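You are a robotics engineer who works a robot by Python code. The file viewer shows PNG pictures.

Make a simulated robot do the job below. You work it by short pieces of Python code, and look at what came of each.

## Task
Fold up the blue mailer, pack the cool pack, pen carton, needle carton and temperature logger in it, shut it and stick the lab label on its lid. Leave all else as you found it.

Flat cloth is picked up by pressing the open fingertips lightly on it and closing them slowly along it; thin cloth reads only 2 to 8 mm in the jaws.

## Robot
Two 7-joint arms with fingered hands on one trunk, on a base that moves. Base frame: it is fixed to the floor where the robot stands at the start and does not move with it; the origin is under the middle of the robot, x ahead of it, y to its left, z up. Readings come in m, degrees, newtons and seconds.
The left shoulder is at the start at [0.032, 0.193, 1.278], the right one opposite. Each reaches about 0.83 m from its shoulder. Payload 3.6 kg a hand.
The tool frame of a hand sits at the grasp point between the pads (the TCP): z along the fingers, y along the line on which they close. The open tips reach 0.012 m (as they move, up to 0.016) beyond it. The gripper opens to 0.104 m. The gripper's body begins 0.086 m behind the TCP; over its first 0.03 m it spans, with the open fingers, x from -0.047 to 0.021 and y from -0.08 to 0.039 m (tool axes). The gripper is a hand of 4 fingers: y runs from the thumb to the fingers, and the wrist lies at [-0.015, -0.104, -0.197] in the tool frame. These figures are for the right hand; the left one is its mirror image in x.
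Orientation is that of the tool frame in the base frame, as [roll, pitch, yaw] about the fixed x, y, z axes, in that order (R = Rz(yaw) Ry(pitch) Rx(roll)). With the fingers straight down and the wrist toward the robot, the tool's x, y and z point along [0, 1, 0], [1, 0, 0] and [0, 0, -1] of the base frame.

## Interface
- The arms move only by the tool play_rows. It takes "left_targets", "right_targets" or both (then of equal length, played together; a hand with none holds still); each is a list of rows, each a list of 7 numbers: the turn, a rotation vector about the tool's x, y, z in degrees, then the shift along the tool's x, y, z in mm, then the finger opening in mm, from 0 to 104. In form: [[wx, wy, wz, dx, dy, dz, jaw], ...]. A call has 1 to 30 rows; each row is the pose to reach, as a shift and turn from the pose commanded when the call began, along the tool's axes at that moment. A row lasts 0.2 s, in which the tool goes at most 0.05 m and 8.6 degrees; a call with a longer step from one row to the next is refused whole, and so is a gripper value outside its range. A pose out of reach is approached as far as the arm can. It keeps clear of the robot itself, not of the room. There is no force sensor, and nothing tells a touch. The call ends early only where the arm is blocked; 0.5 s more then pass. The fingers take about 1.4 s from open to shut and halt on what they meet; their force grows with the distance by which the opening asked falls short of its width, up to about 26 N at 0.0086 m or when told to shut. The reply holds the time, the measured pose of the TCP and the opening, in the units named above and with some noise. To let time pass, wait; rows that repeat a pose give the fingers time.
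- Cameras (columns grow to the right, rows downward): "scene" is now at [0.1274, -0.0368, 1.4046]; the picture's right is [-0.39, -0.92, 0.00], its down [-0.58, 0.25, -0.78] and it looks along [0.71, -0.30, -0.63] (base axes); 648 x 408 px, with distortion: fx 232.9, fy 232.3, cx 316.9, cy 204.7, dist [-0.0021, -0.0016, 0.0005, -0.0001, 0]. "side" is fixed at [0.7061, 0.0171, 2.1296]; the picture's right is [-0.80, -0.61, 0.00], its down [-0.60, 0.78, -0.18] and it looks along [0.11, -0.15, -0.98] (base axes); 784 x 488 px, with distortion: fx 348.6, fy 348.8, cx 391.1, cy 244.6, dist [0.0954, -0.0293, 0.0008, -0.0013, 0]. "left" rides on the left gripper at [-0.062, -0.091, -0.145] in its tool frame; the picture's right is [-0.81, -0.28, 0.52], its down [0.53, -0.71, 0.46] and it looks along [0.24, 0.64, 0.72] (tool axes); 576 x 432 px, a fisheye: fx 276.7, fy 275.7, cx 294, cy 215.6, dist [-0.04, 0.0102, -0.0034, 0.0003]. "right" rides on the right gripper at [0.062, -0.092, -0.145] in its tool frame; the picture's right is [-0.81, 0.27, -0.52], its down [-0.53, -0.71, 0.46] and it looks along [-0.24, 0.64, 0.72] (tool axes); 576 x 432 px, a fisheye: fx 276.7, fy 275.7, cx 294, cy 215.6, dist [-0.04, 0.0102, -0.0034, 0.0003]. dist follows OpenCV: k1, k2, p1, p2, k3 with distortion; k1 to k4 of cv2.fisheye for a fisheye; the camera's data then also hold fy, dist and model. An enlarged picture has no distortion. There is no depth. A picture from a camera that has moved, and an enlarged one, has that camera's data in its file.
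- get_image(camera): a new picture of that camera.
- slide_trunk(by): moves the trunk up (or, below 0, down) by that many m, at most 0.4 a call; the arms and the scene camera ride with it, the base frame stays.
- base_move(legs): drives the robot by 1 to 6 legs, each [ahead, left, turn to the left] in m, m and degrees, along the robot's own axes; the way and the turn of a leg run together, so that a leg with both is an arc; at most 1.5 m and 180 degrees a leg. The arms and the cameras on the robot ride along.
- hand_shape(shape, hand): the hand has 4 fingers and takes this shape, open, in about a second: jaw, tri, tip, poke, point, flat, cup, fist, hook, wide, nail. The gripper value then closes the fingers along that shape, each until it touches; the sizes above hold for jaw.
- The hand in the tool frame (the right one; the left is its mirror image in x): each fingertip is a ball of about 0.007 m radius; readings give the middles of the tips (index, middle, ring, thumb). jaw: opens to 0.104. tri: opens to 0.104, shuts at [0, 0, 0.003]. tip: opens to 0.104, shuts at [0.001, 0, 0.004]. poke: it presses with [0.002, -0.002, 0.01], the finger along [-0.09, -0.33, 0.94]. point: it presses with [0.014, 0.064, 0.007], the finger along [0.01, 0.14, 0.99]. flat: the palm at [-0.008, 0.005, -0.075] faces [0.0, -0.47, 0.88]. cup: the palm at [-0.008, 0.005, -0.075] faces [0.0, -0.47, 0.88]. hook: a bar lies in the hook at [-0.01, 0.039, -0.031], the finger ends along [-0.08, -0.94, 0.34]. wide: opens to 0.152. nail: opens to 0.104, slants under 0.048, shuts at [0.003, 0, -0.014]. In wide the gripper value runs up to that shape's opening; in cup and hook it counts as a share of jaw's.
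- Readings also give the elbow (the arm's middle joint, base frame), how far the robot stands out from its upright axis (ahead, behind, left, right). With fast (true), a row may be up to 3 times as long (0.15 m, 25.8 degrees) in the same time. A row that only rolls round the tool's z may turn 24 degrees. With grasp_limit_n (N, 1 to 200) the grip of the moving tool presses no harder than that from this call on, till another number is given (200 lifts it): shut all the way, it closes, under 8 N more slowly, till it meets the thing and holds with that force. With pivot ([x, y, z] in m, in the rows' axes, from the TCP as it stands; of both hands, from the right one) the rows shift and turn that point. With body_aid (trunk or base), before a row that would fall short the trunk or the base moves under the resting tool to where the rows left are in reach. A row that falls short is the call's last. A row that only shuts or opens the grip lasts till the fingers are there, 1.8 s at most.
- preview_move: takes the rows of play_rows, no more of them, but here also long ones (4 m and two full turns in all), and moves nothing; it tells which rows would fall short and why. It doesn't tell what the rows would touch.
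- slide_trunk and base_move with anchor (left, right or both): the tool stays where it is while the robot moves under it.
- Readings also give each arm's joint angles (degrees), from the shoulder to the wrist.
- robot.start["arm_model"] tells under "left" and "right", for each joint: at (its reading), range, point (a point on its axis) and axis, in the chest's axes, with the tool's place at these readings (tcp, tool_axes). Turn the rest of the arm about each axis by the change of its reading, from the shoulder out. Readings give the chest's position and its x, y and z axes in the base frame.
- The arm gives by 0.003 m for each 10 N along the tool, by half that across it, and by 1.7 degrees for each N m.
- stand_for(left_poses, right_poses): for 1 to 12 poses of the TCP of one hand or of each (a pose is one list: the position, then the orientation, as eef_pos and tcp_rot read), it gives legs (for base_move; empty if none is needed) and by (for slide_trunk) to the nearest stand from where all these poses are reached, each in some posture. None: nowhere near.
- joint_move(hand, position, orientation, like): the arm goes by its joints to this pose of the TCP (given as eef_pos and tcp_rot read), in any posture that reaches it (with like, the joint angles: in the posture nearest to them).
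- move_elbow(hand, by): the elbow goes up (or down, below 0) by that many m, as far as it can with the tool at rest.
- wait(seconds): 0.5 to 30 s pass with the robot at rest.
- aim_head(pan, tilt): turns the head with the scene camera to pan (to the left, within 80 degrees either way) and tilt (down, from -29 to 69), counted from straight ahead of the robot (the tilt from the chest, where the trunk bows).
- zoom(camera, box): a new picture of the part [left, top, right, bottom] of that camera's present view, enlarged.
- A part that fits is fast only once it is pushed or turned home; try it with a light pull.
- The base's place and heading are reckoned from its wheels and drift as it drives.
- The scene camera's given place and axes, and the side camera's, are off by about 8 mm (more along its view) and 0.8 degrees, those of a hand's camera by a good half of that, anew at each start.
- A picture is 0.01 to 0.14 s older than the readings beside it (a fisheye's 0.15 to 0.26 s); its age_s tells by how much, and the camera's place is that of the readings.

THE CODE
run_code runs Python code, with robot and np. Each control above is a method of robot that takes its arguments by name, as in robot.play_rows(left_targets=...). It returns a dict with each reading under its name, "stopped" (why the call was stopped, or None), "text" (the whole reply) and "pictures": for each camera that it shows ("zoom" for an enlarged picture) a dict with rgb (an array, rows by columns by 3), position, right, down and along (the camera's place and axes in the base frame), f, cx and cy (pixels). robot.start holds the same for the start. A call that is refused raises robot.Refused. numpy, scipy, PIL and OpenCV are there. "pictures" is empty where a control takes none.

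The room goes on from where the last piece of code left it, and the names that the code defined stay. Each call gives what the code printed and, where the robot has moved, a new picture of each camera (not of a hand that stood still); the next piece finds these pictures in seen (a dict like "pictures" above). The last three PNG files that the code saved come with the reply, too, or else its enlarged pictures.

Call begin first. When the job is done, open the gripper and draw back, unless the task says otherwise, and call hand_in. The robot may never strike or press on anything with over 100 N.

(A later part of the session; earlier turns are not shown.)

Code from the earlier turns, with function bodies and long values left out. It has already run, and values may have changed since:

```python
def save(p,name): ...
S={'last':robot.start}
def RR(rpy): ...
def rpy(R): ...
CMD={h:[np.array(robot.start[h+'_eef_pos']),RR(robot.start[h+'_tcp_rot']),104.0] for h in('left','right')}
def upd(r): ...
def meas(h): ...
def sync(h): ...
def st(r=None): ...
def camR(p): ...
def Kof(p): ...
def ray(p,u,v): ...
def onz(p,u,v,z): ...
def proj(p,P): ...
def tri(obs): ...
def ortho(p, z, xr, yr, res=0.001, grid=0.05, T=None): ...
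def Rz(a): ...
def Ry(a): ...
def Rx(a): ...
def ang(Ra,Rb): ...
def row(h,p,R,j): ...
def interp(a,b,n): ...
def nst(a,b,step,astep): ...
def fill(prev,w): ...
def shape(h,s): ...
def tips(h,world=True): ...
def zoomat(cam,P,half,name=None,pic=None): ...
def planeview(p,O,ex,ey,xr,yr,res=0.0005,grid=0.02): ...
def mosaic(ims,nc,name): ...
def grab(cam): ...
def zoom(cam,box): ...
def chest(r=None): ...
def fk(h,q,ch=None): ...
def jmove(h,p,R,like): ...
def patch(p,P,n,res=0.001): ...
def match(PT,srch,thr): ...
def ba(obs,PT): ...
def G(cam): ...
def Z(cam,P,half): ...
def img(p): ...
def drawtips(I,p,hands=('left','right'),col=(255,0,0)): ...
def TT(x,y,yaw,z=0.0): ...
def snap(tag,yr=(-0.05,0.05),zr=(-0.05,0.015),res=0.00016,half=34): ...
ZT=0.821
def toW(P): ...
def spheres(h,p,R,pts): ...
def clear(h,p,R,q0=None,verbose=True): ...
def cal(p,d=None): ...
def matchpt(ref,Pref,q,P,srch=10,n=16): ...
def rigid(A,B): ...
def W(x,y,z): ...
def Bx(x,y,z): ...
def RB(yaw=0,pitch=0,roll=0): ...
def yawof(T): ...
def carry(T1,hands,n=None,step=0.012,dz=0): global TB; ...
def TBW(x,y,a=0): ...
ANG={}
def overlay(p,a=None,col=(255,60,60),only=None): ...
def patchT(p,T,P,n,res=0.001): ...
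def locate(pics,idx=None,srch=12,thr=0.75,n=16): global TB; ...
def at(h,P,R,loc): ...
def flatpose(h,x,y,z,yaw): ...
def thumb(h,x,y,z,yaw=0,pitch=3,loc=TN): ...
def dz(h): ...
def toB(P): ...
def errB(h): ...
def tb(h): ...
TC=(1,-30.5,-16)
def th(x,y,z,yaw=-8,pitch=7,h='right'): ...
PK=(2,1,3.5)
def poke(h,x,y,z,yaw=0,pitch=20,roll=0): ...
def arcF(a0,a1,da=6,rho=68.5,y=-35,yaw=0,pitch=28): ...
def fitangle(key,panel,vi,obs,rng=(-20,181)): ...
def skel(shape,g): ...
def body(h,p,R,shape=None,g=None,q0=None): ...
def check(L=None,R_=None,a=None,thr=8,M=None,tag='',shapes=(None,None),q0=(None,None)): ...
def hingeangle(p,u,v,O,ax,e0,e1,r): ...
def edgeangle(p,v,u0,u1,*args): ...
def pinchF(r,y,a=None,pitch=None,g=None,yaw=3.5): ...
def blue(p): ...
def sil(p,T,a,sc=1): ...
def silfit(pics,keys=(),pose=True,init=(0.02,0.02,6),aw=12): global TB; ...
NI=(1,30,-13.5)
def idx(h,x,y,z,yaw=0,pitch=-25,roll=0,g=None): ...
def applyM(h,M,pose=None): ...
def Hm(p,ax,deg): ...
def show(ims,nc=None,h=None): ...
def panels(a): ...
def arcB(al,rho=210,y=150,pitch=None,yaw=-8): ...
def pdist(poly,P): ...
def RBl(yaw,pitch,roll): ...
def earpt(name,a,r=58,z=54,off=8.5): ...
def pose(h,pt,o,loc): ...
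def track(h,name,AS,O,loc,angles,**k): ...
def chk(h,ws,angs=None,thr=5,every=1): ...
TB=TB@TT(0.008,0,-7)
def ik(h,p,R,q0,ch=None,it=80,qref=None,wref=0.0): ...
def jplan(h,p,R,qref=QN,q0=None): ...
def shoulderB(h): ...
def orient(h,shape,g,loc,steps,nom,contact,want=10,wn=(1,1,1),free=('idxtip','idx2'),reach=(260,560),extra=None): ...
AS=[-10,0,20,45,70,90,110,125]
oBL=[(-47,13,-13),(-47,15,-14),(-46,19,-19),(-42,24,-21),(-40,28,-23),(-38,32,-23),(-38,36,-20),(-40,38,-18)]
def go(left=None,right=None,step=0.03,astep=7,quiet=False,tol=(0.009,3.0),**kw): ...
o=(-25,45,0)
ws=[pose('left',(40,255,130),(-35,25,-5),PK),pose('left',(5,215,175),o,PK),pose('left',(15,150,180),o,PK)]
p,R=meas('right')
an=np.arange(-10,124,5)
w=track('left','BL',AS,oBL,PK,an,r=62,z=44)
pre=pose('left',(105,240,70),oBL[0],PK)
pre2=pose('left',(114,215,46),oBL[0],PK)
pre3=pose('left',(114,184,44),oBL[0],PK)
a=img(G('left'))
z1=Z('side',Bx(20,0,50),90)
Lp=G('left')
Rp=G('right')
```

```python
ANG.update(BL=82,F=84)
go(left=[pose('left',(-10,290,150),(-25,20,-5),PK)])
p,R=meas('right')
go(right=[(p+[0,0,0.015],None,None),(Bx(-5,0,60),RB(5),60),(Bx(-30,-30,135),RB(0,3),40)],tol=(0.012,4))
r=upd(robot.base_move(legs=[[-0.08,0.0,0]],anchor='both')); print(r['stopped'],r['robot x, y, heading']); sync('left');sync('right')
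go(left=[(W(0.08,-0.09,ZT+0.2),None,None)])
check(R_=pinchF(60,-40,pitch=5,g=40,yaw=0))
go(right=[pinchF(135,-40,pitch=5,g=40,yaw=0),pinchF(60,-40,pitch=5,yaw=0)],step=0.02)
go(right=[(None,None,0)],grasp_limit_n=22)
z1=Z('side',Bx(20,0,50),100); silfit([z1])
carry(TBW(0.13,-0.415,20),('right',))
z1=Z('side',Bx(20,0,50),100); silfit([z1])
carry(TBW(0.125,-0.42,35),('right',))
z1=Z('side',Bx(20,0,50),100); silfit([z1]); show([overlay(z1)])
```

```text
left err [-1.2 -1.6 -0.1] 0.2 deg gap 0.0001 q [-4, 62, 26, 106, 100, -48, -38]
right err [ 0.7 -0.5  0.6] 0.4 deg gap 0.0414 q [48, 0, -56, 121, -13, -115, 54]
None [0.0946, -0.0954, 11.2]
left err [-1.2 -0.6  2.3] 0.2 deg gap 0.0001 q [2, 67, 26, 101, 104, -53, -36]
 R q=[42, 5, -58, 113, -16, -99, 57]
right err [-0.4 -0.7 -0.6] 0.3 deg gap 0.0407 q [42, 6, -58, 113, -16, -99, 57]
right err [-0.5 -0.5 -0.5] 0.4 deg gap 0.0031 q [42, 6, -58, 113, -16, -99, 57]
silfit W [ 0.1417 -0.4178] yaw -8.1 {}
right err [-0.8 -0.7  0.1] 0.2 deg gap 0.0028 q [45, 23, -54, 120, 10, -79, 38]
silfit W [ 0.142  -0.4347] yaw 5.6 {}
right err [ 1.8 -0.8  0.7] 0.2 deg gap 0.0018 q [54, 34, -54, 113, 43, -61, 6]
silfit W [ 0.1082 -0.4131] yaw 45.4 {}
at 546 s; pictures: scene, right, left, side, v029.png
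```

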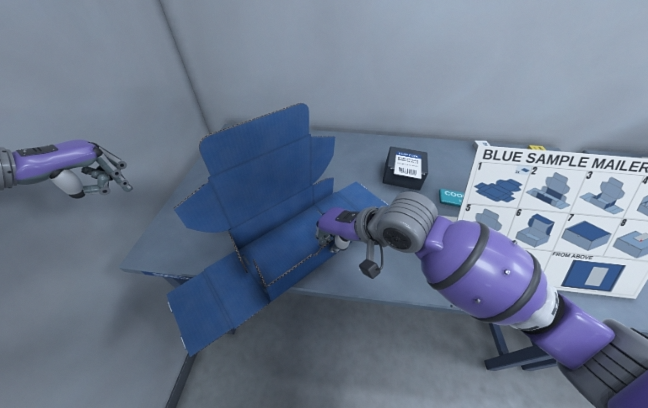

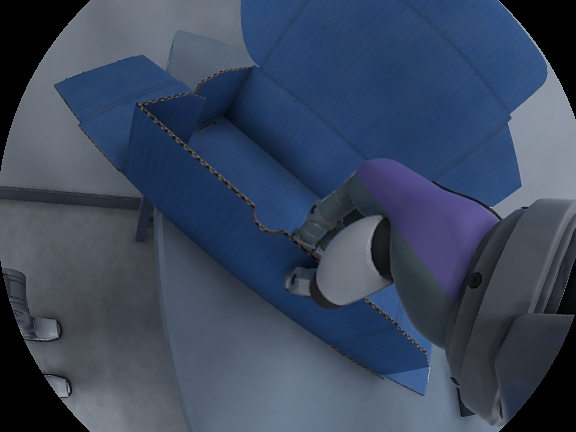

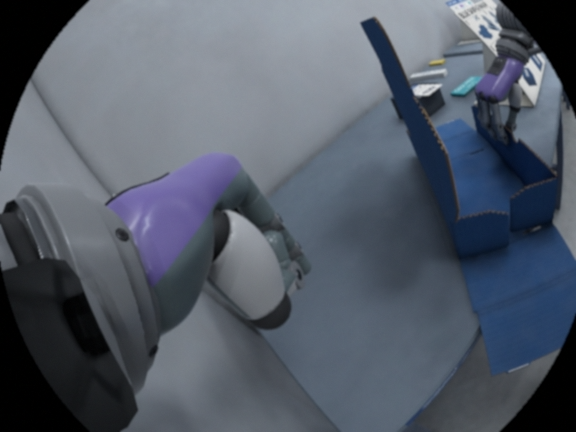

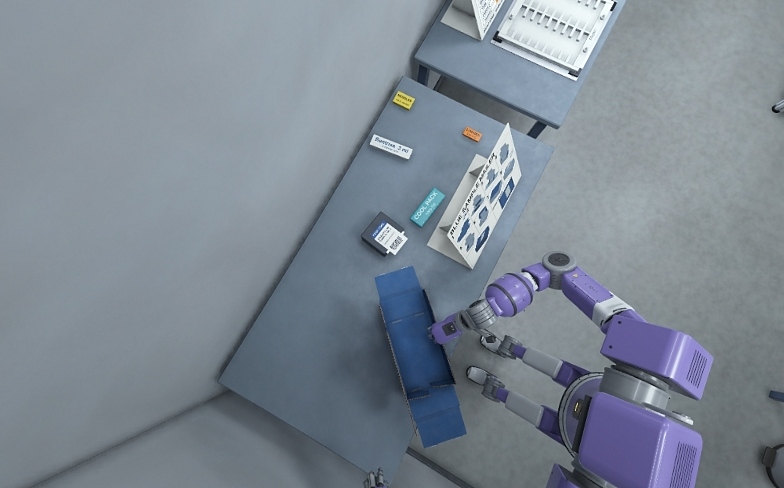

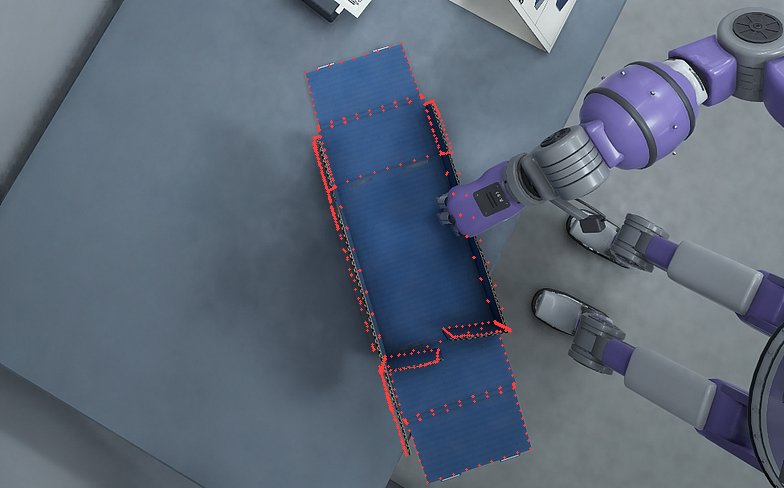

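```python
print(ANG); print(TB); print(TC,NI,PK)
st()
ps=G('scene'); pd=G('side')
show([img(ps),img(pd)],2,600)
```

```text
{'F': 84, 'B': np.float64(83.21202903093042), 'lid': np.float64(8.448747449093963), 'tuck': 0, 'DL': np.float64(0.9811998605505655), 'tilt': 0, 'roll': 0, 'FL': 100, 'BL': 82}
[[ 0.5767 -0.817   0.      0.5442]
 [ 0.817   0.5767  0.      0.0771]
 [ 0.      0.      1.      0.    ]
 [ 0.      0.      0.      1.    ]]
(1, -30.5, -16) (1, 30, -13.5) (2, 1, 3.5)
t 545.7 stopped None
  left [0.4626, 0.3905, 1.0232] [160.0, 4.4, 71.1] gap 0.0001 poke q [2.5, 67.3, 25.9, 101.0, 104.4, -52.9, -36.4] elb [0.0408, 0.3915, 1.1279]
  right [0.5301, -0.0137, 0.8829] [174.9, 0.2, 155.2] gap 0.0018 jaw q [54.4, 33.8, -54.2, 112.7, 43.4, -60.8, 5.8] elb [0.3733, -0.3946, 1.026]
scaled 0.9921671018276762
at 546 s; pictures: v030.png
```

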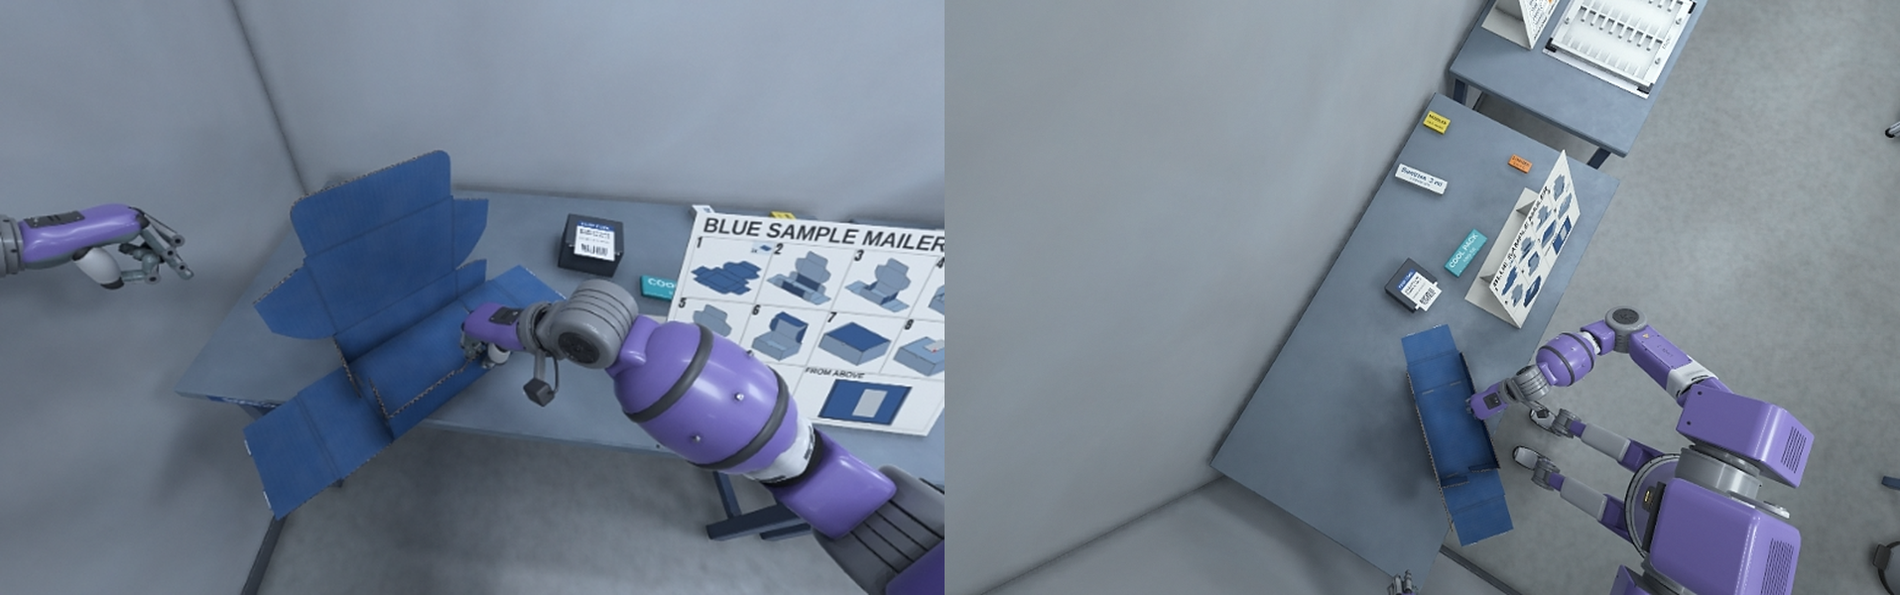

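```python
go(right=[(None,None,40)])
p,R,_=CMD['right']
go(right=[(p+[0,0,0.075],None,None)])
ps=G('scene'); pd=G('side'); pr=G('right')
silfit([ps,pd],keys=('B','lid'),init=(0.005,0.005,2),aw=4)
show([overlay(Z('scene',Bx(0,60,60),0.3)),overlay(Z('side',Bx(0,30,60),0.33)),overlay(pr)],3,620)
```

```text
right err [ 1.  -1.5  0.7] 0.2 deg gap 0.0399 q [54, 34, -54, 113, 43, -61, 6]
right err [ 0.2 -0.9 -0.7] 0.4 deg gap 0.0399 q [61, 34, -51, 120, 49, -71, 10]
silfit W [ 0.1076 -0.4115] yaw 45.5 {'B': 85.5, 'lid': 7.2}
scaled 0.6788138620936048
at 548 s; pictures: scene, right, side, v031.png
```

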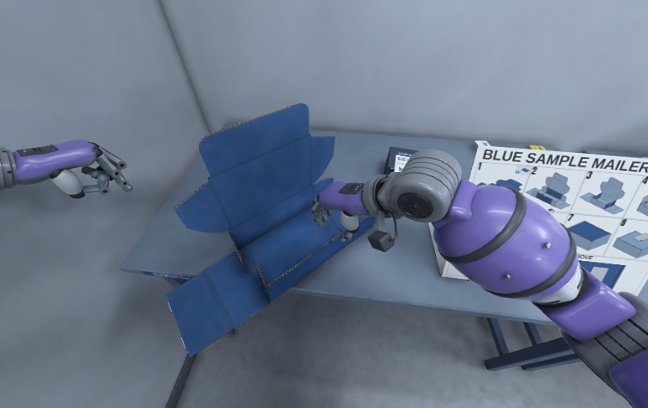

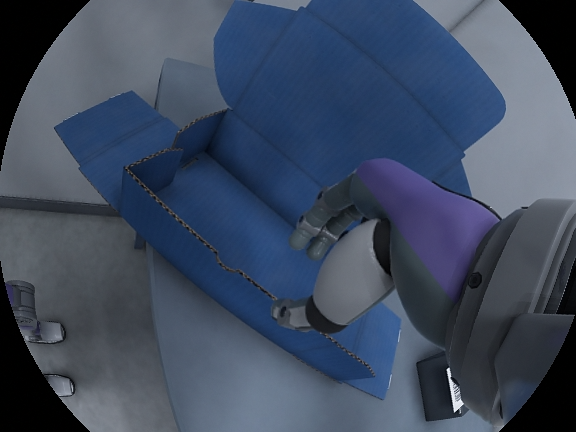

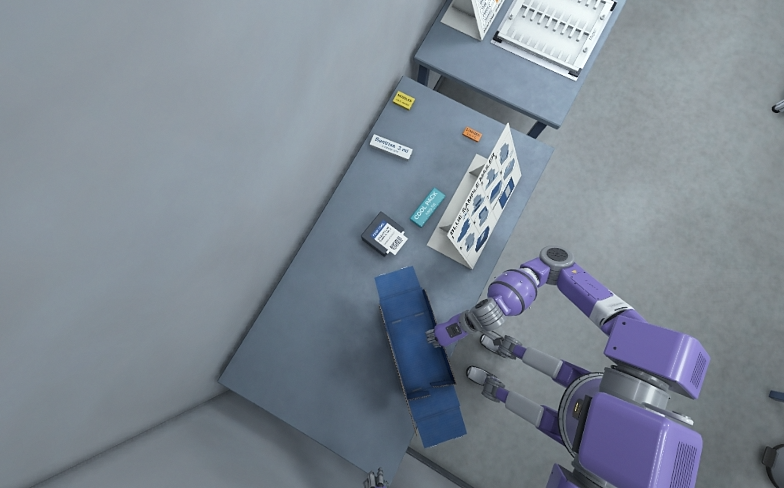

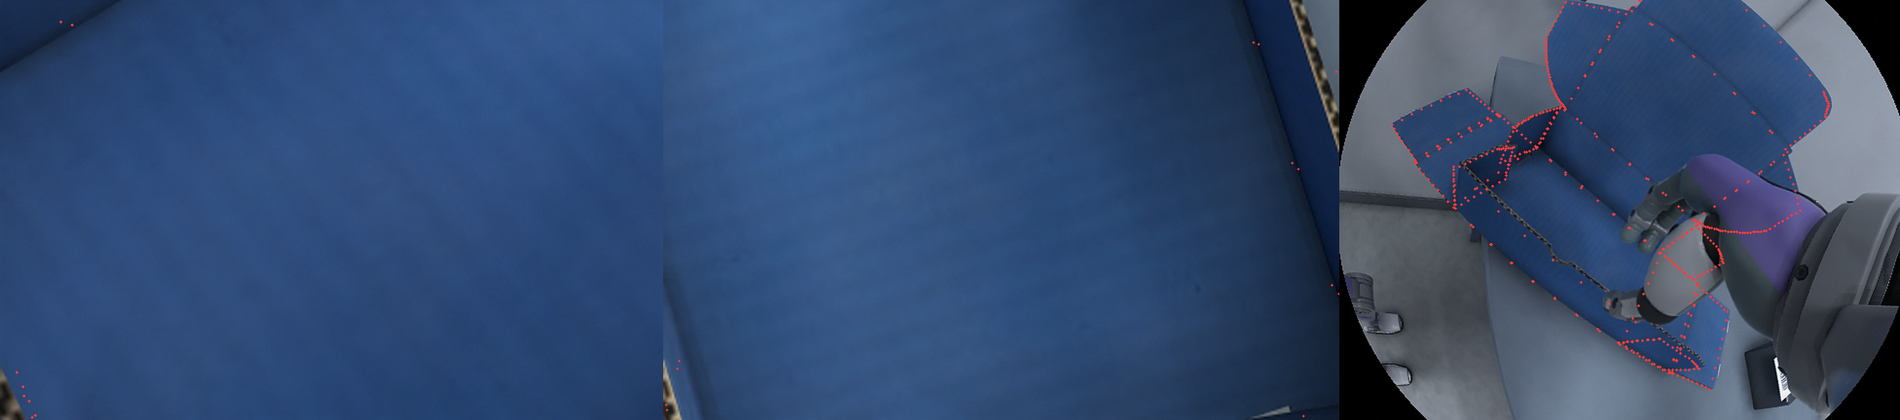

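```python
a=Z('scene',Bx(0,130,50),60); b=Z('side',Bx(0,130,50),45); c=Z('right',Bx(0,130,50),70)
show([img(a),img(b),img(c),overlay(a),overlay(b),overlay(c)],3,600)
```

```text
scaled 0.7575757575757576
at 548 s; pictures: v032.png
```

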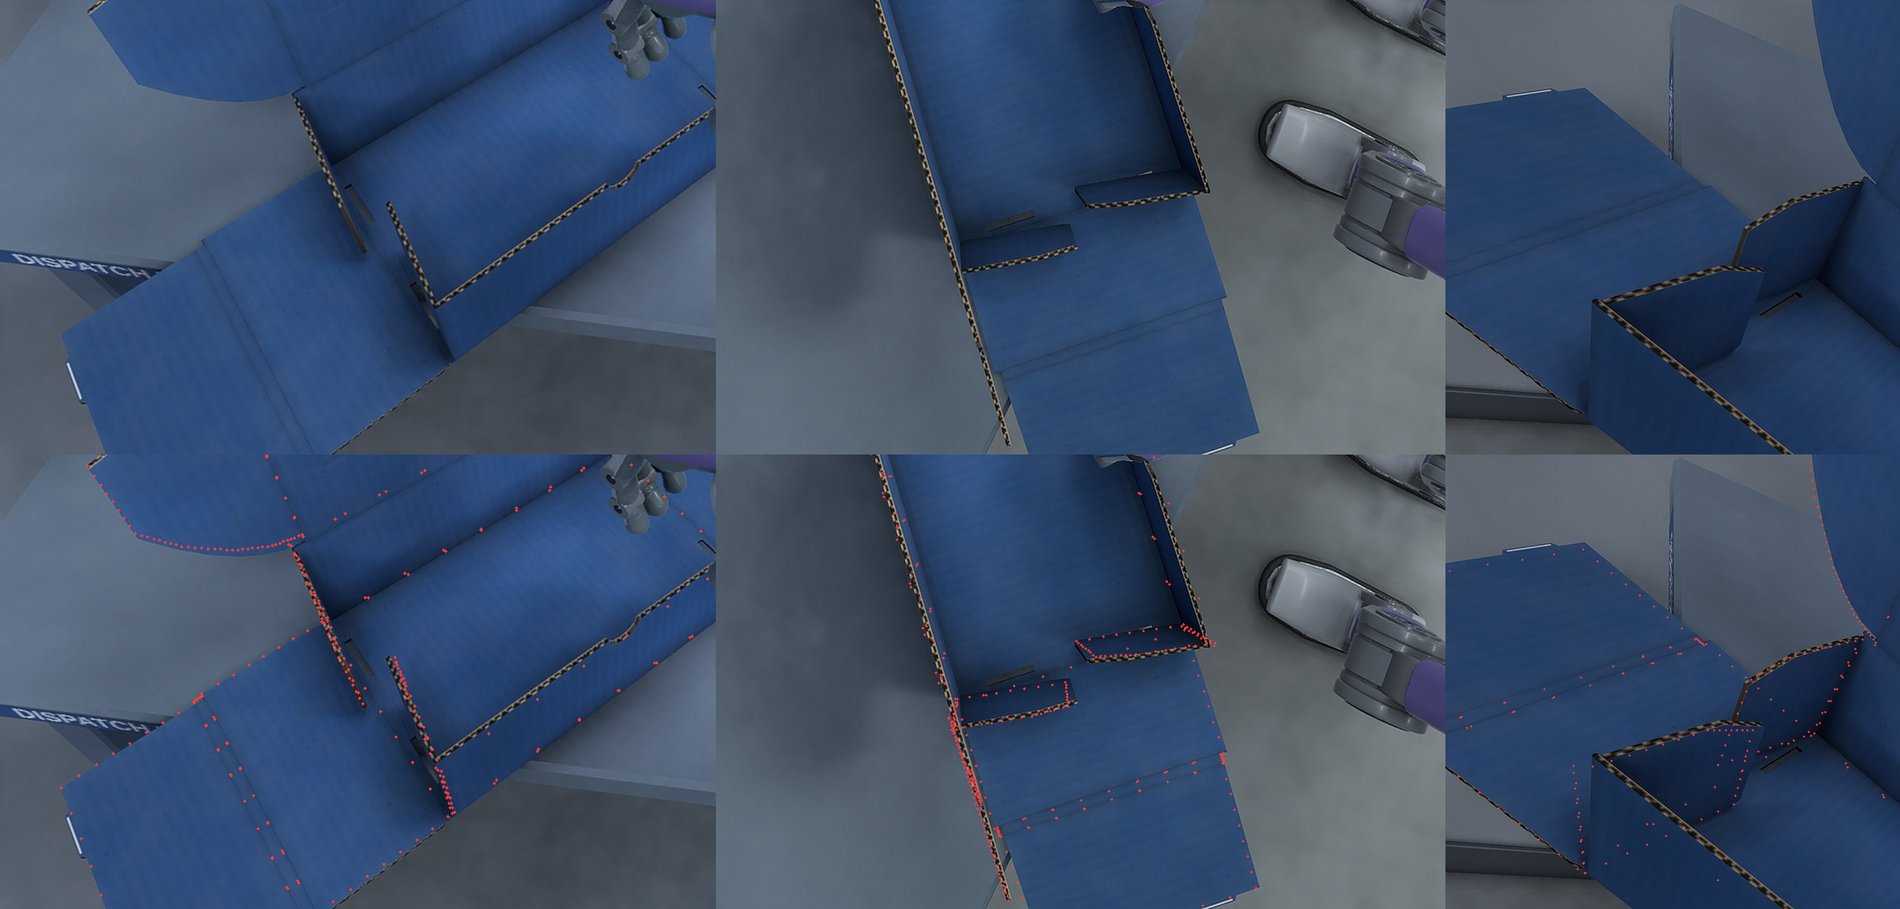

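```python
def pix(p,u,v,x0,y0,hh):
    s=p['rgb'].shape[0]/hh; return (p,(u-x0)*s,(v-y0)*s)
hh=454.5
print(a['rgb'].shape,b['rgb'].shape,c['rgb'].shape)
for nm,ob in {'Fcorner':[pix(a,436,304,0,0,hh),pix(b,1209,191,716,0,hh),pix(c,1595,301,1445,0,hh)],
 'FLtip':[pix(a,389,203,0,0,hh),pix(b,1077,188,716,0,hh),pix(c,1762,269,1445,0,hh)],
 'BLtip':[pix(a,344,205,0,0,hh),pix(b,1076,247,716,0,hh),pix(c,1746,229,1445,0,hh)],
 'Bcorner':[pix(a,297,95,0,0,hh),pix(c,1860,182,1445,0,hh)]}.items():
    r_=tri(ob); print(nm,toB(r_[0] if isinstance(r_,tuple) else r_).round(1), r_[1] if isinstance(r_,tuple) else '')
print(shoulderB('left'),shoulderB('right'))
```

```text
(411, 648, 3) (488, 784, 3) (576, 576, 3)
Fcorner [[-85.1 120.7  87.8]] [0.0009, 0.0004, 0.0011]
FLtip [[ -6.3 106.5  68.4]] [0.0046, 0.0084, 0.0054]
BLtip [[  6.  131.4  71.9]] [0.0019, 0.0005, 0.0015]
Bcorner [[ 79.3 120.9  87.2]] [0.0007, 0.0007]
[-232.0151  372.457   420.468 ] [-496.8288   92.701   420.468 ]
at 548 s; pictures: none, as the robot has not moved
```

```python
ANG.update(F=89,B=90,lid=2,FL=100,BL=83)
anc=lambda z,x=-4,y=-62,g=90:(Bx(x,y,z),RB(0,0),g)
chk('right',[anc(130),anc(60),anc(14)],thr=12)
go(right=[anc(130)])
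go(right=[anc(22)])
go(right=[anc(4)],step=0.005,tol=(0.017,4))
for o in [(-45,0,0),(-60,10,0),(-30,10,0),(-90,0,0)]:
    ws=[poke('left',-25,90,120,*o),poke('left',-25,90,60,*o),poke('left',-25,118,60,*o),poke('left',-78,85,68,*o),poke('left',78,85,68,*o)]
    print(o); chk('left',ws,thr=5)
```

```text
0 R q=[70, 19, -53, 99, 43, -76, 16] |lid:mid1 11
1 R q=[64, 19, -56, 93, 38, -67, 13]
2 R q=[61, 18, -58, 88, 36, -60, 11] |base:midtip 0,idxtip 0,thbtip 1 |table:midtip 3
right err [-0.7 -0.   1.1] 0.1 deg gap 0.0891 q [70, 20, -54, 100, 43, -76, 16]
right err [-0.7  0.9  1.7] 0.2 deg gap 0.0892 q [62, 19, -58, 89, 37, -61, 11]
right err [ 2.1 -0.8  8.5] 1.0 deg gap 0.0882 q [61, 18, -58, 88, 36, -59, 11]
(-45, 0, 0)
0 L q=[41, 39, -38, 139, 19, -99, 52]
1 L q=[34, 40, -41, 133, 11, -88, 53]
2 L q=[30, 46, -39, 137, 12, -86, 54] |FL:idx2 -8,idxtip -2,idx1 5
3 L q=[34, 34, -47, 138, 4, -97, 55] |F:idxtip -4,idx2 -2; hands: Lpalm-Rcam 37
4 L q=[41, 45, -34, 119, 25, -77, 43] |B:idx2 -8,idxtip -5,idx1 2 |lid:palm -20,midtip -6,mid2 -5 |DL:palm -15,ring0 -5,ringtip 5
(-60, 10, 0)
0 L q=[26, 41, -25, 142, 18, -79, 33]
1 L q=[18, 40, -28, 135, 11, -67, 33] |FL:thb2 2
2 L q=[12, 45, -24, 138, 12, -64, 34] |FL:idx2 -8,idxtip -2,idx1 4
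3 L q=[17, 34, -34, 141, 1, -75, 34] |F:idxtip -4,idx2 -3
4 L q=[28, 47, -23, 121, 29, -59, 24] |B:idx2 -8,idxtip -5,idx1 2 |lid:palm -15,idx2 -7,midtip -7 |DL:palm -16,ring0 -8,wrist 1
(-30, 10, 0)
0 L q=[27, 23, -34, 142, -14, -103, 47]
1 L q=[20, 25, -36, 135, -18, -91, 52]
2 L q=[16, 30, -33, 139, -17, -89, 54] |FL:idx2 -5,idxtip -2
3 L q=[19, 20, -44, 138, -27, -97, 53] |F:idxtip -4,idx2 -2
4 L q=[28, 31, -24, 124, -2, -82, 47] |B:idx2 -8,idxtip -5,idx1 4 |lid:palm -13,mid2 -7,ring2 -7 |DL:palm -15,ring2 -8,ringtip -4
(-90, 0, 0)
0 L q=[43, 51, -32, 131, 55, -72, 7]
1 L q=[36, 50, -35, 125, 49, -64, 3]
2 L q=[31, 56, -32, 128, 51, -61, 3] |FL:idx2 -8,idxtip -2,idx1 4
3 L q=[35, 46, -38, 133, 40, -70, 11] |F:idx2 -5,idxtip -4,idx1 1; hands: Lidx0-Rcam 23
4 L q=[46, 51, -33, 107, 65, -62, -14] |B:idx2 -5,idxtip -5,idx1 0 |lid:palm -19,thb0 -11,idx2 -5 |DL:palm -18,ring0 -18,wrist -11
at 552 s; pictures: scene, right, side
```

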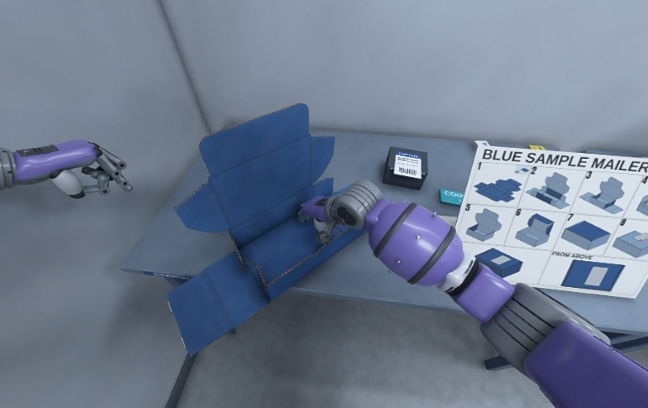

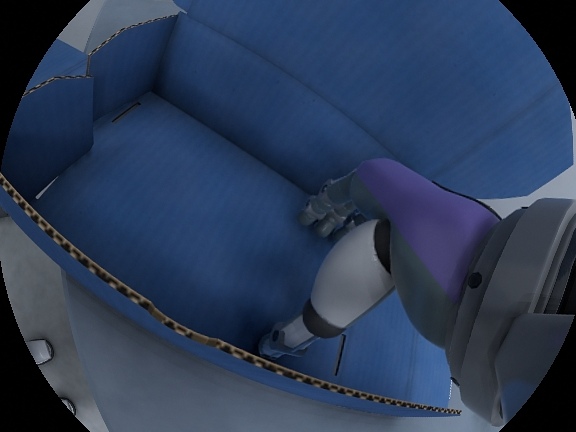

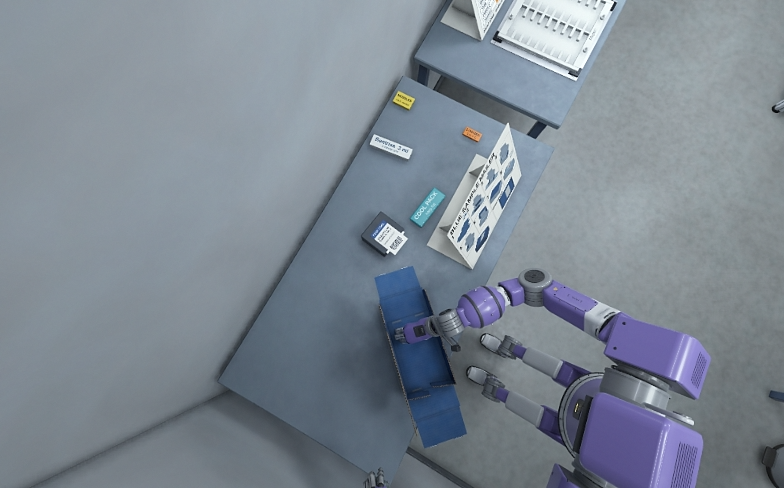

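```python
def sidept(n,S_,psi,r=62,x=-10,off=8.5):
    s=1 if n=='L' else -1; T=panels(dict(ANG,**{'S'+n:S_,'I'+n:psi}))[1]['I'+n]
    return (T@[x,s*(215+r),1.2-off,1])[:3]
def otherB(h):
    P,r,nm,q,e=body(h,CMD[h][0],CMD[h][1],None,CMD[h][2],None); return (toB(P),r*1000)
ANG.update(FL=88,BL=86)
SP=[(-4,0),(15,10),(35,20),(55,20),(75,20),(90,20),(90,45),(90,70),(90,90),(90,110),(90,125)]
steps=[(sidept('L',s,p),dict(ANG,SL=max(s,0),IL=p)) for s,p in SP]
oL1=orient('left','nail',45,TC,steps,lambda k:(-68,28 if k<6 else 10,0),('IL',),free=('thbtip',),extra=otherB('right'))
ws=[pose('left',pt,o,TC)[:2]+(45,) for (pt,a_),o in zip(steps,oL1)]
q=(None,None)
for w,(pt,a_) in zip(ws,steps): q=check(w,None,a_,thr=4,shapes=('nail',None),q0=q)
```

```text
0 [-10, 276, -18] [-78, 53, 3] IL mid2 7.5 reach 442
1 [-10, 272, 43] [-74, 47, 2] IL thb2 6.4 reach 367
2 [-10, 241, 99] [-73, 39, 2] IL thb2 7.1 reach 295
3 [-10, 201, 133] [-78, 33, 5] IL mid2 7.2 reach 260
4 [-10, 151, 150] [-77, 35, 4] IL thb2 6.5 reach 259
5 [-10, 112, 152] [-74, 30, 4] IL thb2 5.9 reach 263
6 [-10, 86, 140] [-73, 16, 3] IL thb2 5.1 reach 286
7 [-10, 67, 119] [-71, 3, 4] IL thb2 4.0 reach 326
8 [-10, 60, 98] [-66, -5, 5] IL thb2 2.8 reach 355
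9 [-10, 60, 75] [-56, -21, 5] IL thb2 2.5 reach 408
10 [-10, 65, 59] [-57, -29, 5] IL thb2 1.8 reach 438
 L q=[-13, 8, 29, 97, 123, -63, -114]
 L q=[-21, 12, 29, 116, 116, -49, -96] |IL:thbtip 2
 L q=[-26, 25, 23, 133, 93, -30, -64] |IL:thbtip 2
 L q=[-16, 32, 18, 140, 63, -38, -30] |IL:thbtip 2
 L q=[-4, 29, 10, 140, 52, -44, -21] |IL:thbtip 1
 L q=[8, 23, 1, 140, 36, -57, -12] |IL:thbtip 1
 L q=[22, 20, -8, 135, 26, -77, -4] |IL:thbtip 1
 L q=[32, 17, -16, 126, 21, -90, 0] |IL:thbtip 1; hands: Lidx2-Rpalm 34
 L q=[35, 14, -20, 119, 15, -95, 3] |IL:thbtip 1,thb2 3; hands: Lidx1-Rpalm 16
 L q=[42, 10, -22, 106, 11, -106, 9] |IL:thbtip 1,thb2 3; hands: Lidx0-Rpalm 15
 L q=[45, 9, -23, 98, 13, -110, 8] |IL:thbtip 1,thb2 2; hands: Lpalm-Rpalm 14
at 552 s; pictures: none, as the robot has not moved
```

```python
am=robot.start['arm_model']['left']
print([ (j['range']) for j in (am['joints'] if isinstance(am,dict) and 'joints' in am else am)] if not isinstance(am,dict) or 'joints' in am else {k:(v['range'] if isinstance(v,dict) and 'range' in v else None) for k,v in am.items()})
for o in [(-70,30,0),(-70,38,0),(-80,35,0),(-60,35,0),(-90,35,0)]:
    print(o)
    w=pose('left',(-10,280,-14),o,TC)[:2]+(45,); check(w,None,dict(ANG),thr=8,shapes=('nail',None),q0=([5,35,0,120,50,-50,-20],None))
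    w=pose('left',(-10,280,-7),o,TC)[:2]+(45,); check(w,None,dict(ANG),thr=8,shapes=('nail',None),q0=([5,35,0,120,50,-50,-20],None))
```

```text
{'at': None, 'range': None, 'point': None, 'axis': None, 'slides': None, 'tcp': None, 'tool_axes': None}
(-70, 30, 0)
 L q=[-25, 67, -15, 115, 72, 21, -28] |IL:thb1 1,idxtip 4,mid2 6
 L q=[-28, 68, -12, 117, 73, 21, -29] |IL:thb1 0,thbtip 2,thb2 3
(-70, 38, 0)
 L q=[-22, 67, -20, 110, 59, 33, -18] |IL:thb1 3
 L q=[-24, 67, -18, 112, 60, 32, -18] |IL:thbtip 2,thb1 2,thb2 4
(-80, 35, 0)
 L q=[-22, 29, 16, 109, 118, -39, -97] |IL:thb1 4,mid2 8
 L q=[-23, 30, 17, 110, 118, -38, -96] |IL:thbtip 2,thb1 3,thb2 3
(-60, 35, 0)
 L q=[-30, 51, -6, 116, 67, 19, -31] |IL:thb1 0,mid2 8
 L q=[-31, 51, -4, 117, 68, 18, -32] |IL:thb1 -1,thbtip 2,thb2 3
(-90, 35, 0)
 L q=[-19, 34, 15, 105, 120, -48, -100] |IL:thb1 6,mid2 8
 L q=[-19, 34, 15, 106, 120, -47, -98] |IL:thbtip 2,thb1 3,thb2 3
at 552 s; pictures: none, as the robot has not moved
```

```python
print(am['range'])
go(right=[anc(28)],step=0.01)
r=upd(robot.base_move(legs=[[-0.09,0,0]],anchor='both')); print(r['stopped'])
r=upd(robot.slide_trunk(by=-0.12,anchor='both')); print(r['stopped'])
sync('left'); sync('right'); st()
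go(right=[anc(24)])
print(shoulderB('left'),shoulderB('right'))
oL1=[(-74,38,0),(-74,38,0),(-74,36,2),(-76,33,4),(-76,33,4),(-74,28,4),(-73,16,3),(-71,3,4),(-66,-5,5),(-58,-19,5),(-57,-27,5)]
ws=[pose('left',pt,o,TC)[:2]+(45,) for (pt,a_),o in zip(steps,oL1)]
q=(None,None)
for w,(pt,a_) in zip(ws,steps): q=check(w,None,a_,thr=4,shapes=('nail',None),q0=q)
```

```text
[[-66.0, 170.0], [-23.0, 147.0], [-147.0, 147.0], [2.0, 144.0], [-164.0, 164.0], [-115.0, 115.0], [-172.0, 172.0]]
right err [-1.4  0.8 -0.1] 0.2 deg gap 0.0891 q [62, 19, -57, 90, 37, -62, 11]
None
None
t 558.0 stopped None
  left [0.4632, 0.391, 1.0229] [160.1, 4.4, 71.0] gap 0.0001 poke q [62.8, 73.5, -6.2, 90.0, 103.1, -65.4, -25.7] elb [0.0597, 0.3991, 1.054]
  right [0.5926, 0.0405, 0.8503] [179.9, -0.1, 144.9] gap 0.0899 jaw q [86.8, 13.8, -49.7, 83.8, 46.4, -74.5, 6.1] elb [0.3918, -0.2852, 0.9569]
right err [-0.4  0.2 -0.9] 0.2 deg gap 0.0899 q [86, 14, -50, 84, 46, -74, 6]
[-273.5885  413.1416  297.038 ] [-538.5891  133.5837  297.038 ]
 L q=[-11, 39, 22, 127, 100, -25, -59] |IL:thb1 2
 L q=[-17, 48, 30, 136, 91, -21, -39] |IL:thbtip 2
 L q=[-9, 55, 32, 142, 66, -29, -4] IKFAIL 0.005 |IL:thbtip 2
 L q=[12, 65, 18, 142, 55, -38, 14] IKFAIL 0.011 |IL:thbtip 2
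 L q=[41, 65, -8, 142, 44, -46, 28] |IL:thbtip 2
 L q=[61, 55, -23, 137, 42, -62, 28] |IL:thbtip 1
 L q=[75, 47, -34, 128, 46, -76, 27] |IL:thbtip 1
 L q=[83, 39, -41, 118, 47, -88, 26] |IL:thbtip 1; hands: Lidx1-Rpalm 27
 L q=[86, 34, -46, 112, 45, -95, 29] |IL:thbtip 1,thb2 3; hands: Lidx1-Rpalm 8
 L q=[89, 28, -49, 100, 48, -104, 33] |IL:thbtip 1,thb2 2; hands: Lcam-Rcam 14
 L q=[89, 26, -50, 93, 50, -107, 31] |IL:thbtip 1,thb2 2; hands: Lcam-Rcam 2
at 559 s; pictures: scene, right, side
```

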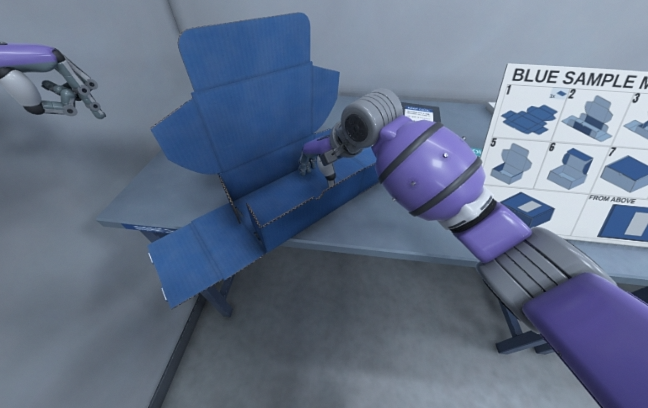

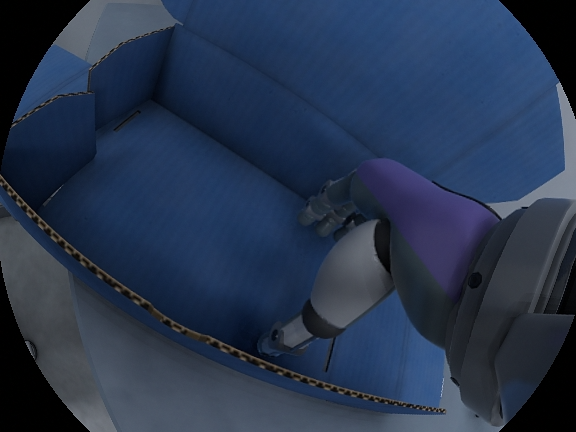

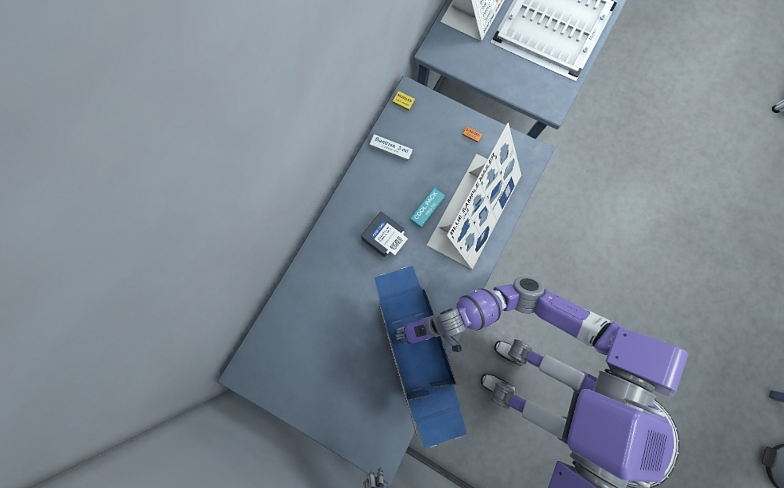

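```python
r=upd(robot.base_move(legs=[[-0.01,-0.05,12]],anchor='both')); print(r['stopped'])
sync('left'); sync('right'); st()
anc=lambda z,x=-4,y=-82,g=90:(Bx(x,y,z),RB(0,0),g)
go(right=[anc(24)])
print(shoulderB('left'),shoulderB('right'))
ps=G('scene'); pd=G('side'); pr=G('right')
T0=TB.copy(); print(locate.__doc__); 
silfit([ps],keys=('B','lid'),init=(0.004,0.004,1.5),aw=4); TB=T0.copy()
silfit([pd],keys=('B','lid'),init=(0.004,0.004,1.5),aw=4); TB=T0.copy()
ANG.update(B=90,lid=2)
q=(None,None)
for w,(pt,a_) in zip(ws,steps): q=check(w,None,a_,thr=4,shapes=('nail',None),q0=q)
a=Z('scene',Bx(0,130,50),70); b=Z('side',Bx(0,130,50),45)
show([overlay(a,dict(ANG,FL=100,BL=83)),overlay(b,dict(ANG,FL=100,BL=83))],2,590)
```

```text
None
t 561.1 stopped None
  left [0.4626, 0.3919, 1.0227] [160.1, 4.8, 71.2] gap 0.0001 poke q [92.0, 50.6, -22.8, 69.8, 92.4, -77.9, -35.1] elb [0.0978, 0.3372, 1.0383]
  right [0.5922, 0.0398, 0.8435] [179.9, -0.2, 145.2] gap 0.0899 jaw q [82.7, 22.4, -45.5, 90.3, 43.0, -76.1, 13.2] elb [0.4272, -0.3004, 0.949]
right err [-0.4 -0.9  1.2] 0.3 deg gap 0.0899 q [83, 24, -44, 88, 45, -75, 11]
[-335.111   417.6971  297.9765] [-535.3355   88.6108  297.8995]
None
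silfit W [ 0.1084 -0.4095] yaw 45.7 {'B': 89.3, 'lid': 1.9}
silfit W [ 0.109  -0.4131] yaw 45.6 {'B': 91.7, 'lid': 4.1}
 L q=[11, 47, 6, 116, 103, -32, -60] |IL:thb1 2
 L q=[10, 56, 9, 124, 99, -29, -45] |IL:thbtip 2
 L q=[21, 67, 2, 131, 77, -25, -12] |IL:thbtip 2
 L q=[45, 62, -12, 132, 66, -40, 1] |IL:thbtip 2
 L q=[59, 51, -22, 129, 58, -50, 7] |IL:thbtip 2
 L q=[70, 42, -30, 125, 50, -61, 12] |IL:thbtip 1
 L q=[80, 35, -38, 117, 51, -74, 14] |IL:thbtip 1
 L q=[88, 28, -45, 107, 49, -84, 15] |IL:thbtip 1
 L q=[90, 24, -49, 100, 47, -90, 18] |IL:thbtip 1,thb2 3; hands: Lidx1-Rpalm 28
 L q=[93, 18, -53, 88, 47, -99, 22] |IL:thbtip 1,thb2 2; hands: Lcam-Rcam 27
 L q=[94, 15, -55, 80, 49, -102, 20] |IL:thbtip 1,thb2 2; hands: Lcam-Rcam 13
at 562 s; pictures: scene, right, side, v033.png
```

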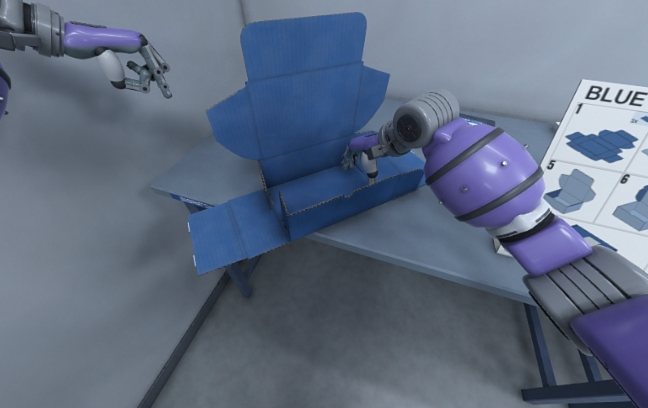

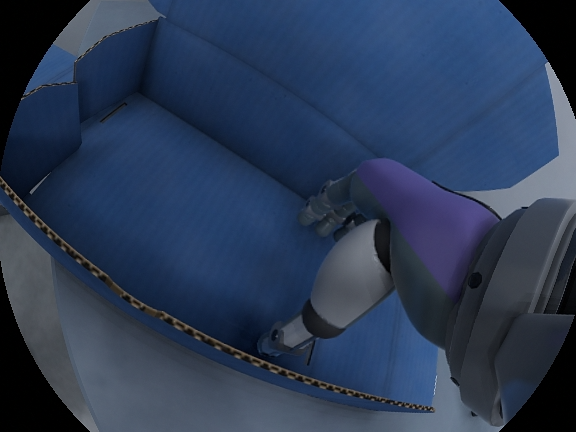

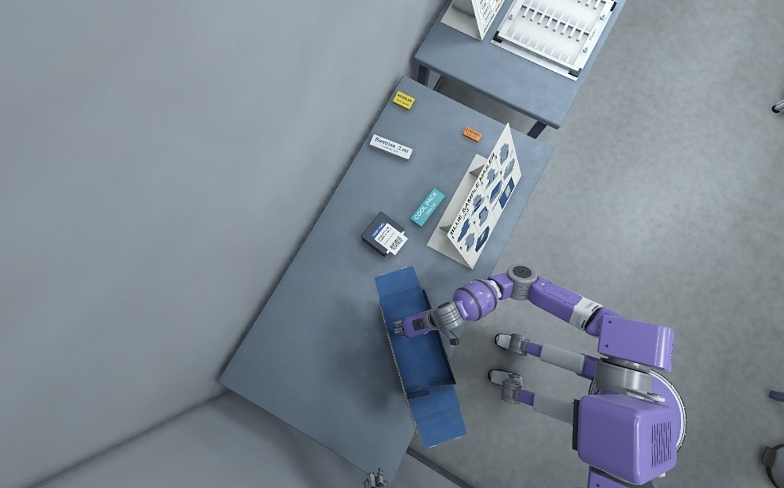

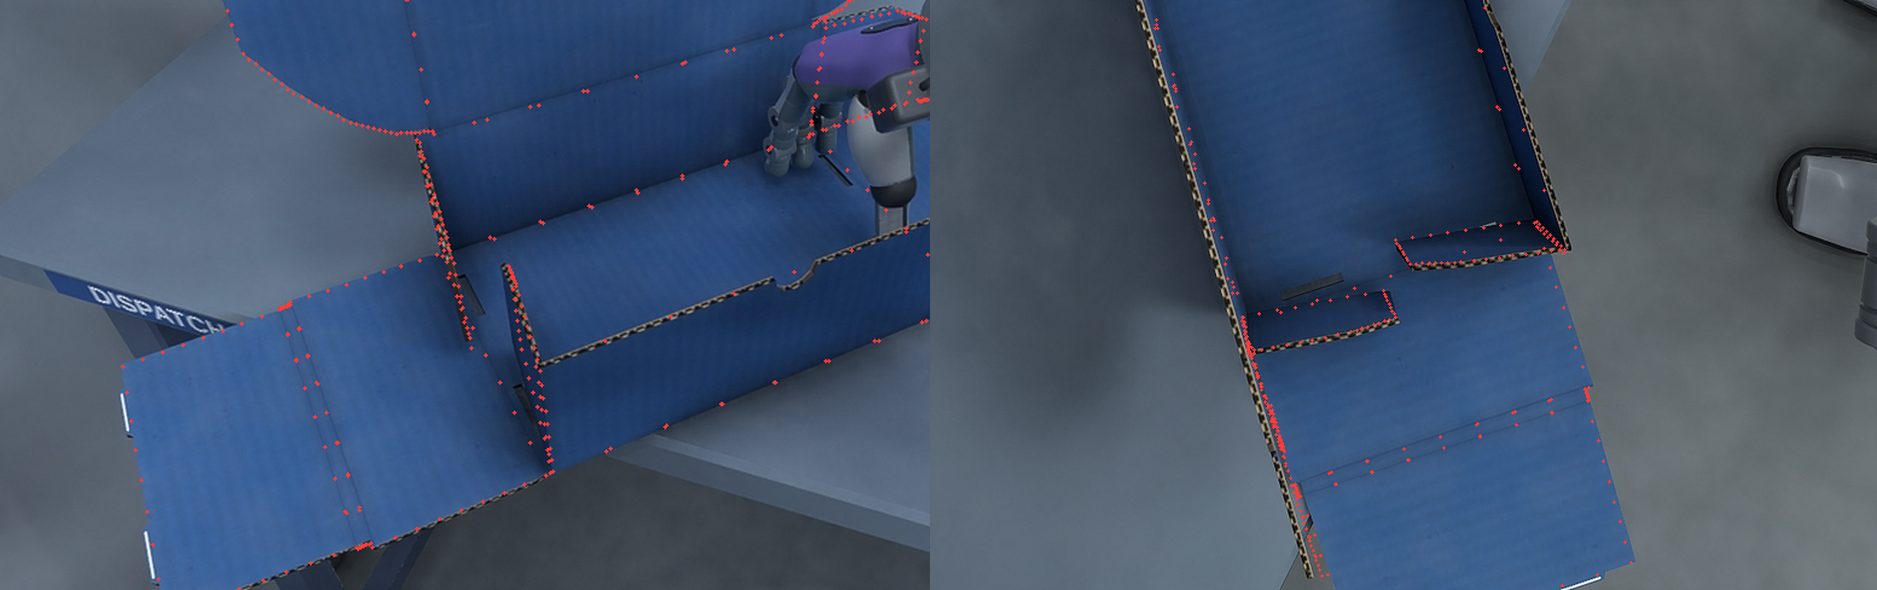

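```python
anc=lambda z,x=-6,y=-90,g=90:(Bx(x,y,z),RB(12,0),g)
chk('right',[anc(24),anc(12)],thr=8)
go(right=[anc(24)])
go(right=[anc(3)],step=0.005,tol=(0.017,4))
ANG.update(FL=100,BL=83)
o1=(-70,5,0); o2=(-35,25,0)
wn=[poke('left',-60,230,170,*o1),poke('left',-28,88,130,*o1),poke('left',-28,88,58,*o1),poke('left',-28,104,58,*o1),poke('left',-28,88,62,*o1),poke('left',-70,82,70,*o1),poke('left',-20,80,70,*o1),poke('left',50,80,70,*o2),poke('left',72,80,70,*o2)]
chk('left',[ (CMD['left'][0],CMD['left'][1],None)]+wn,thr=8)
```

```text
0 R q=[85, 25, -44, 83, 55, -73, -5]
1 R q=[84, 25, -45, 83, 55, -71, -6] |base:midtip -2,idxtip -2,thbtip -1 |table:midtip 1
right err [-0.4 -0.2  1.3] 0.2 deg gap 0.0899 q [85, 25, -44, 84, 55, -73, -5]
right err [ 2.9 -0.6  9.2] 0.9 deg gap 0.0881 q [83, 24, -44, 83, 54, -71, -6]
0 L q=[92, 51, -23, 69, 92, -78, -35]
1 L q=[76, 69, -23, 139, 82, -77, 22]
2 L q=[87, 39, -43, 120, 59, -84, 23]
3 L q=[78, 41, -46, 120, 51, -75, 21] |FL:thb2 3
4 L q=[76, 44, -45, 122, 53, -74, 21] |FL:idxtip 0,idx2 2
5 L q=[78, 41, -46, 120, 52, -76, 21] |FL:thb2 7
6 L q=[79, 38, -48, 126, 48, -81, 28] |F:idxtip 4,idx2 5
7 L q=[80, 40, -46, 117, 53, -76, 20]
8 L q=[69, 36, -45, 122, 6, -77, 52] |lid:ring1 -3,ring0 1,mid1 5 |DL:ring0 7,ring1 8
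9 L q=[70, 36, -44, 118, 9, -74, 51] |B:idx2 -2,idxtip 1,idx1 7 |lid:palm -10,mid0 -8,ring1 -7 |DL:palm -12,ring1 -4,ring0 -4
at 564 s; pictures: scene, right, side
```

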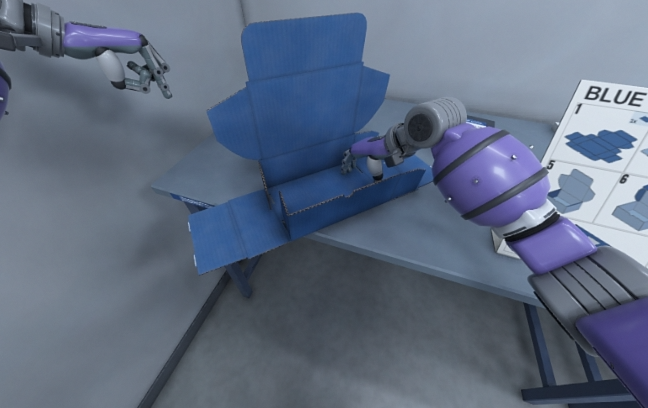

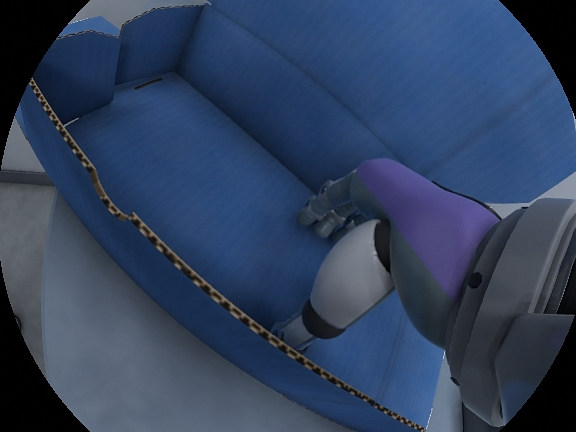

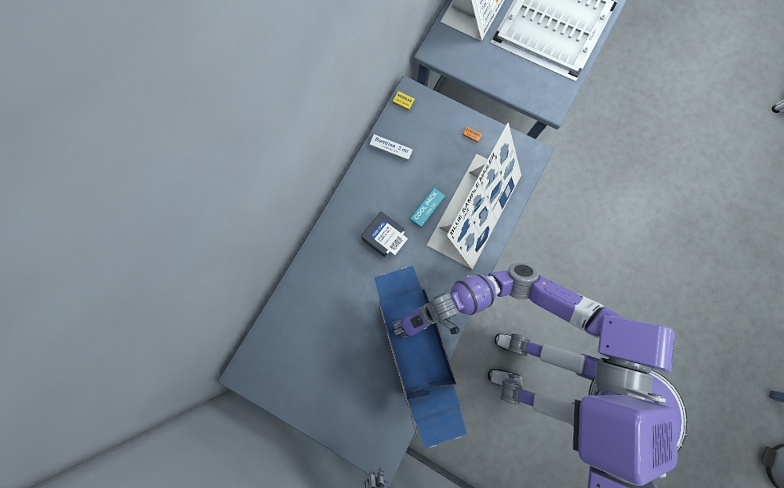

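```python
o1=(-70,5,0); o2=(-35,45,0)
path=[poke('left',190,275,195,*o1),poke('left',110,275,190,*o1),poke('left',30,265,180,*o1),poke('left',-15,190,165,*o1),poke('left',-28,85,130,*o1)]
chk('left',path,thr=25)
chk('left',[poke('left',50,75,70,*o2),poke('left',72,75,70,*o2)],thr=8)
go(left=path)
go(left=[poke('left',-28,85,62,*o1)],step=0.015)
go(left=[poke('left',-28,118,62,*o1)],step=0.006)
go(left=[poke('left',-28,85,72,*o1)],step=0.01)
a=Z('scene',Bx(0,130,50),70); b=Z('right',Bx(0,130,50),70)
ANG.update(FL=88)
show([overlay(a),overlay(b)],2,590)
```

```text
0 L q=[97, 54, -30, 77, 84, -86, -26]
1 L q=[85, 64, -25, 101, 89, -81, -12]
2 L q=[75, 73, -22, 121, 90, -74, 2]
3 L q=[83, 59, -31, 128, 76, -81, 17]
4 L q=[88, 40, -44, 120, 59, -83, 24]
0 L q=[37, 7, -17, 123, -15, -47, 21] |FL:thb1 1,thb0 4
1 L q=[40, 8, -16, 120, -13, -46, 21] |B:idxtip 1,idx2 1 |lid:ring1 -7,ring0 -4,mid1 -4 |DL:ring0 -2,ring1 -1
left err [-1.8 -0.   0. ] 0.1 deg gap 0.0001 q [88, 39, -44, 120, 59, -84, 24]
left err [-0.8  0.1 -0.6] 0.1 deg gap 0.0001 q [79, 41, -46, 119, 52, -75, 21]
left err [-0.2 -1.7 -0.1] 0.2 deg gap 0.0001 q [76, 47, -44, 123, 54, -74, 20]
left err [-0.4 -1.2 -0.4] 0.1 deg gap 0.0001 q [80, 40, -46, 119, 52, -77, 22]
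at 573 s; pictures: scene, left, side, v034.png
```

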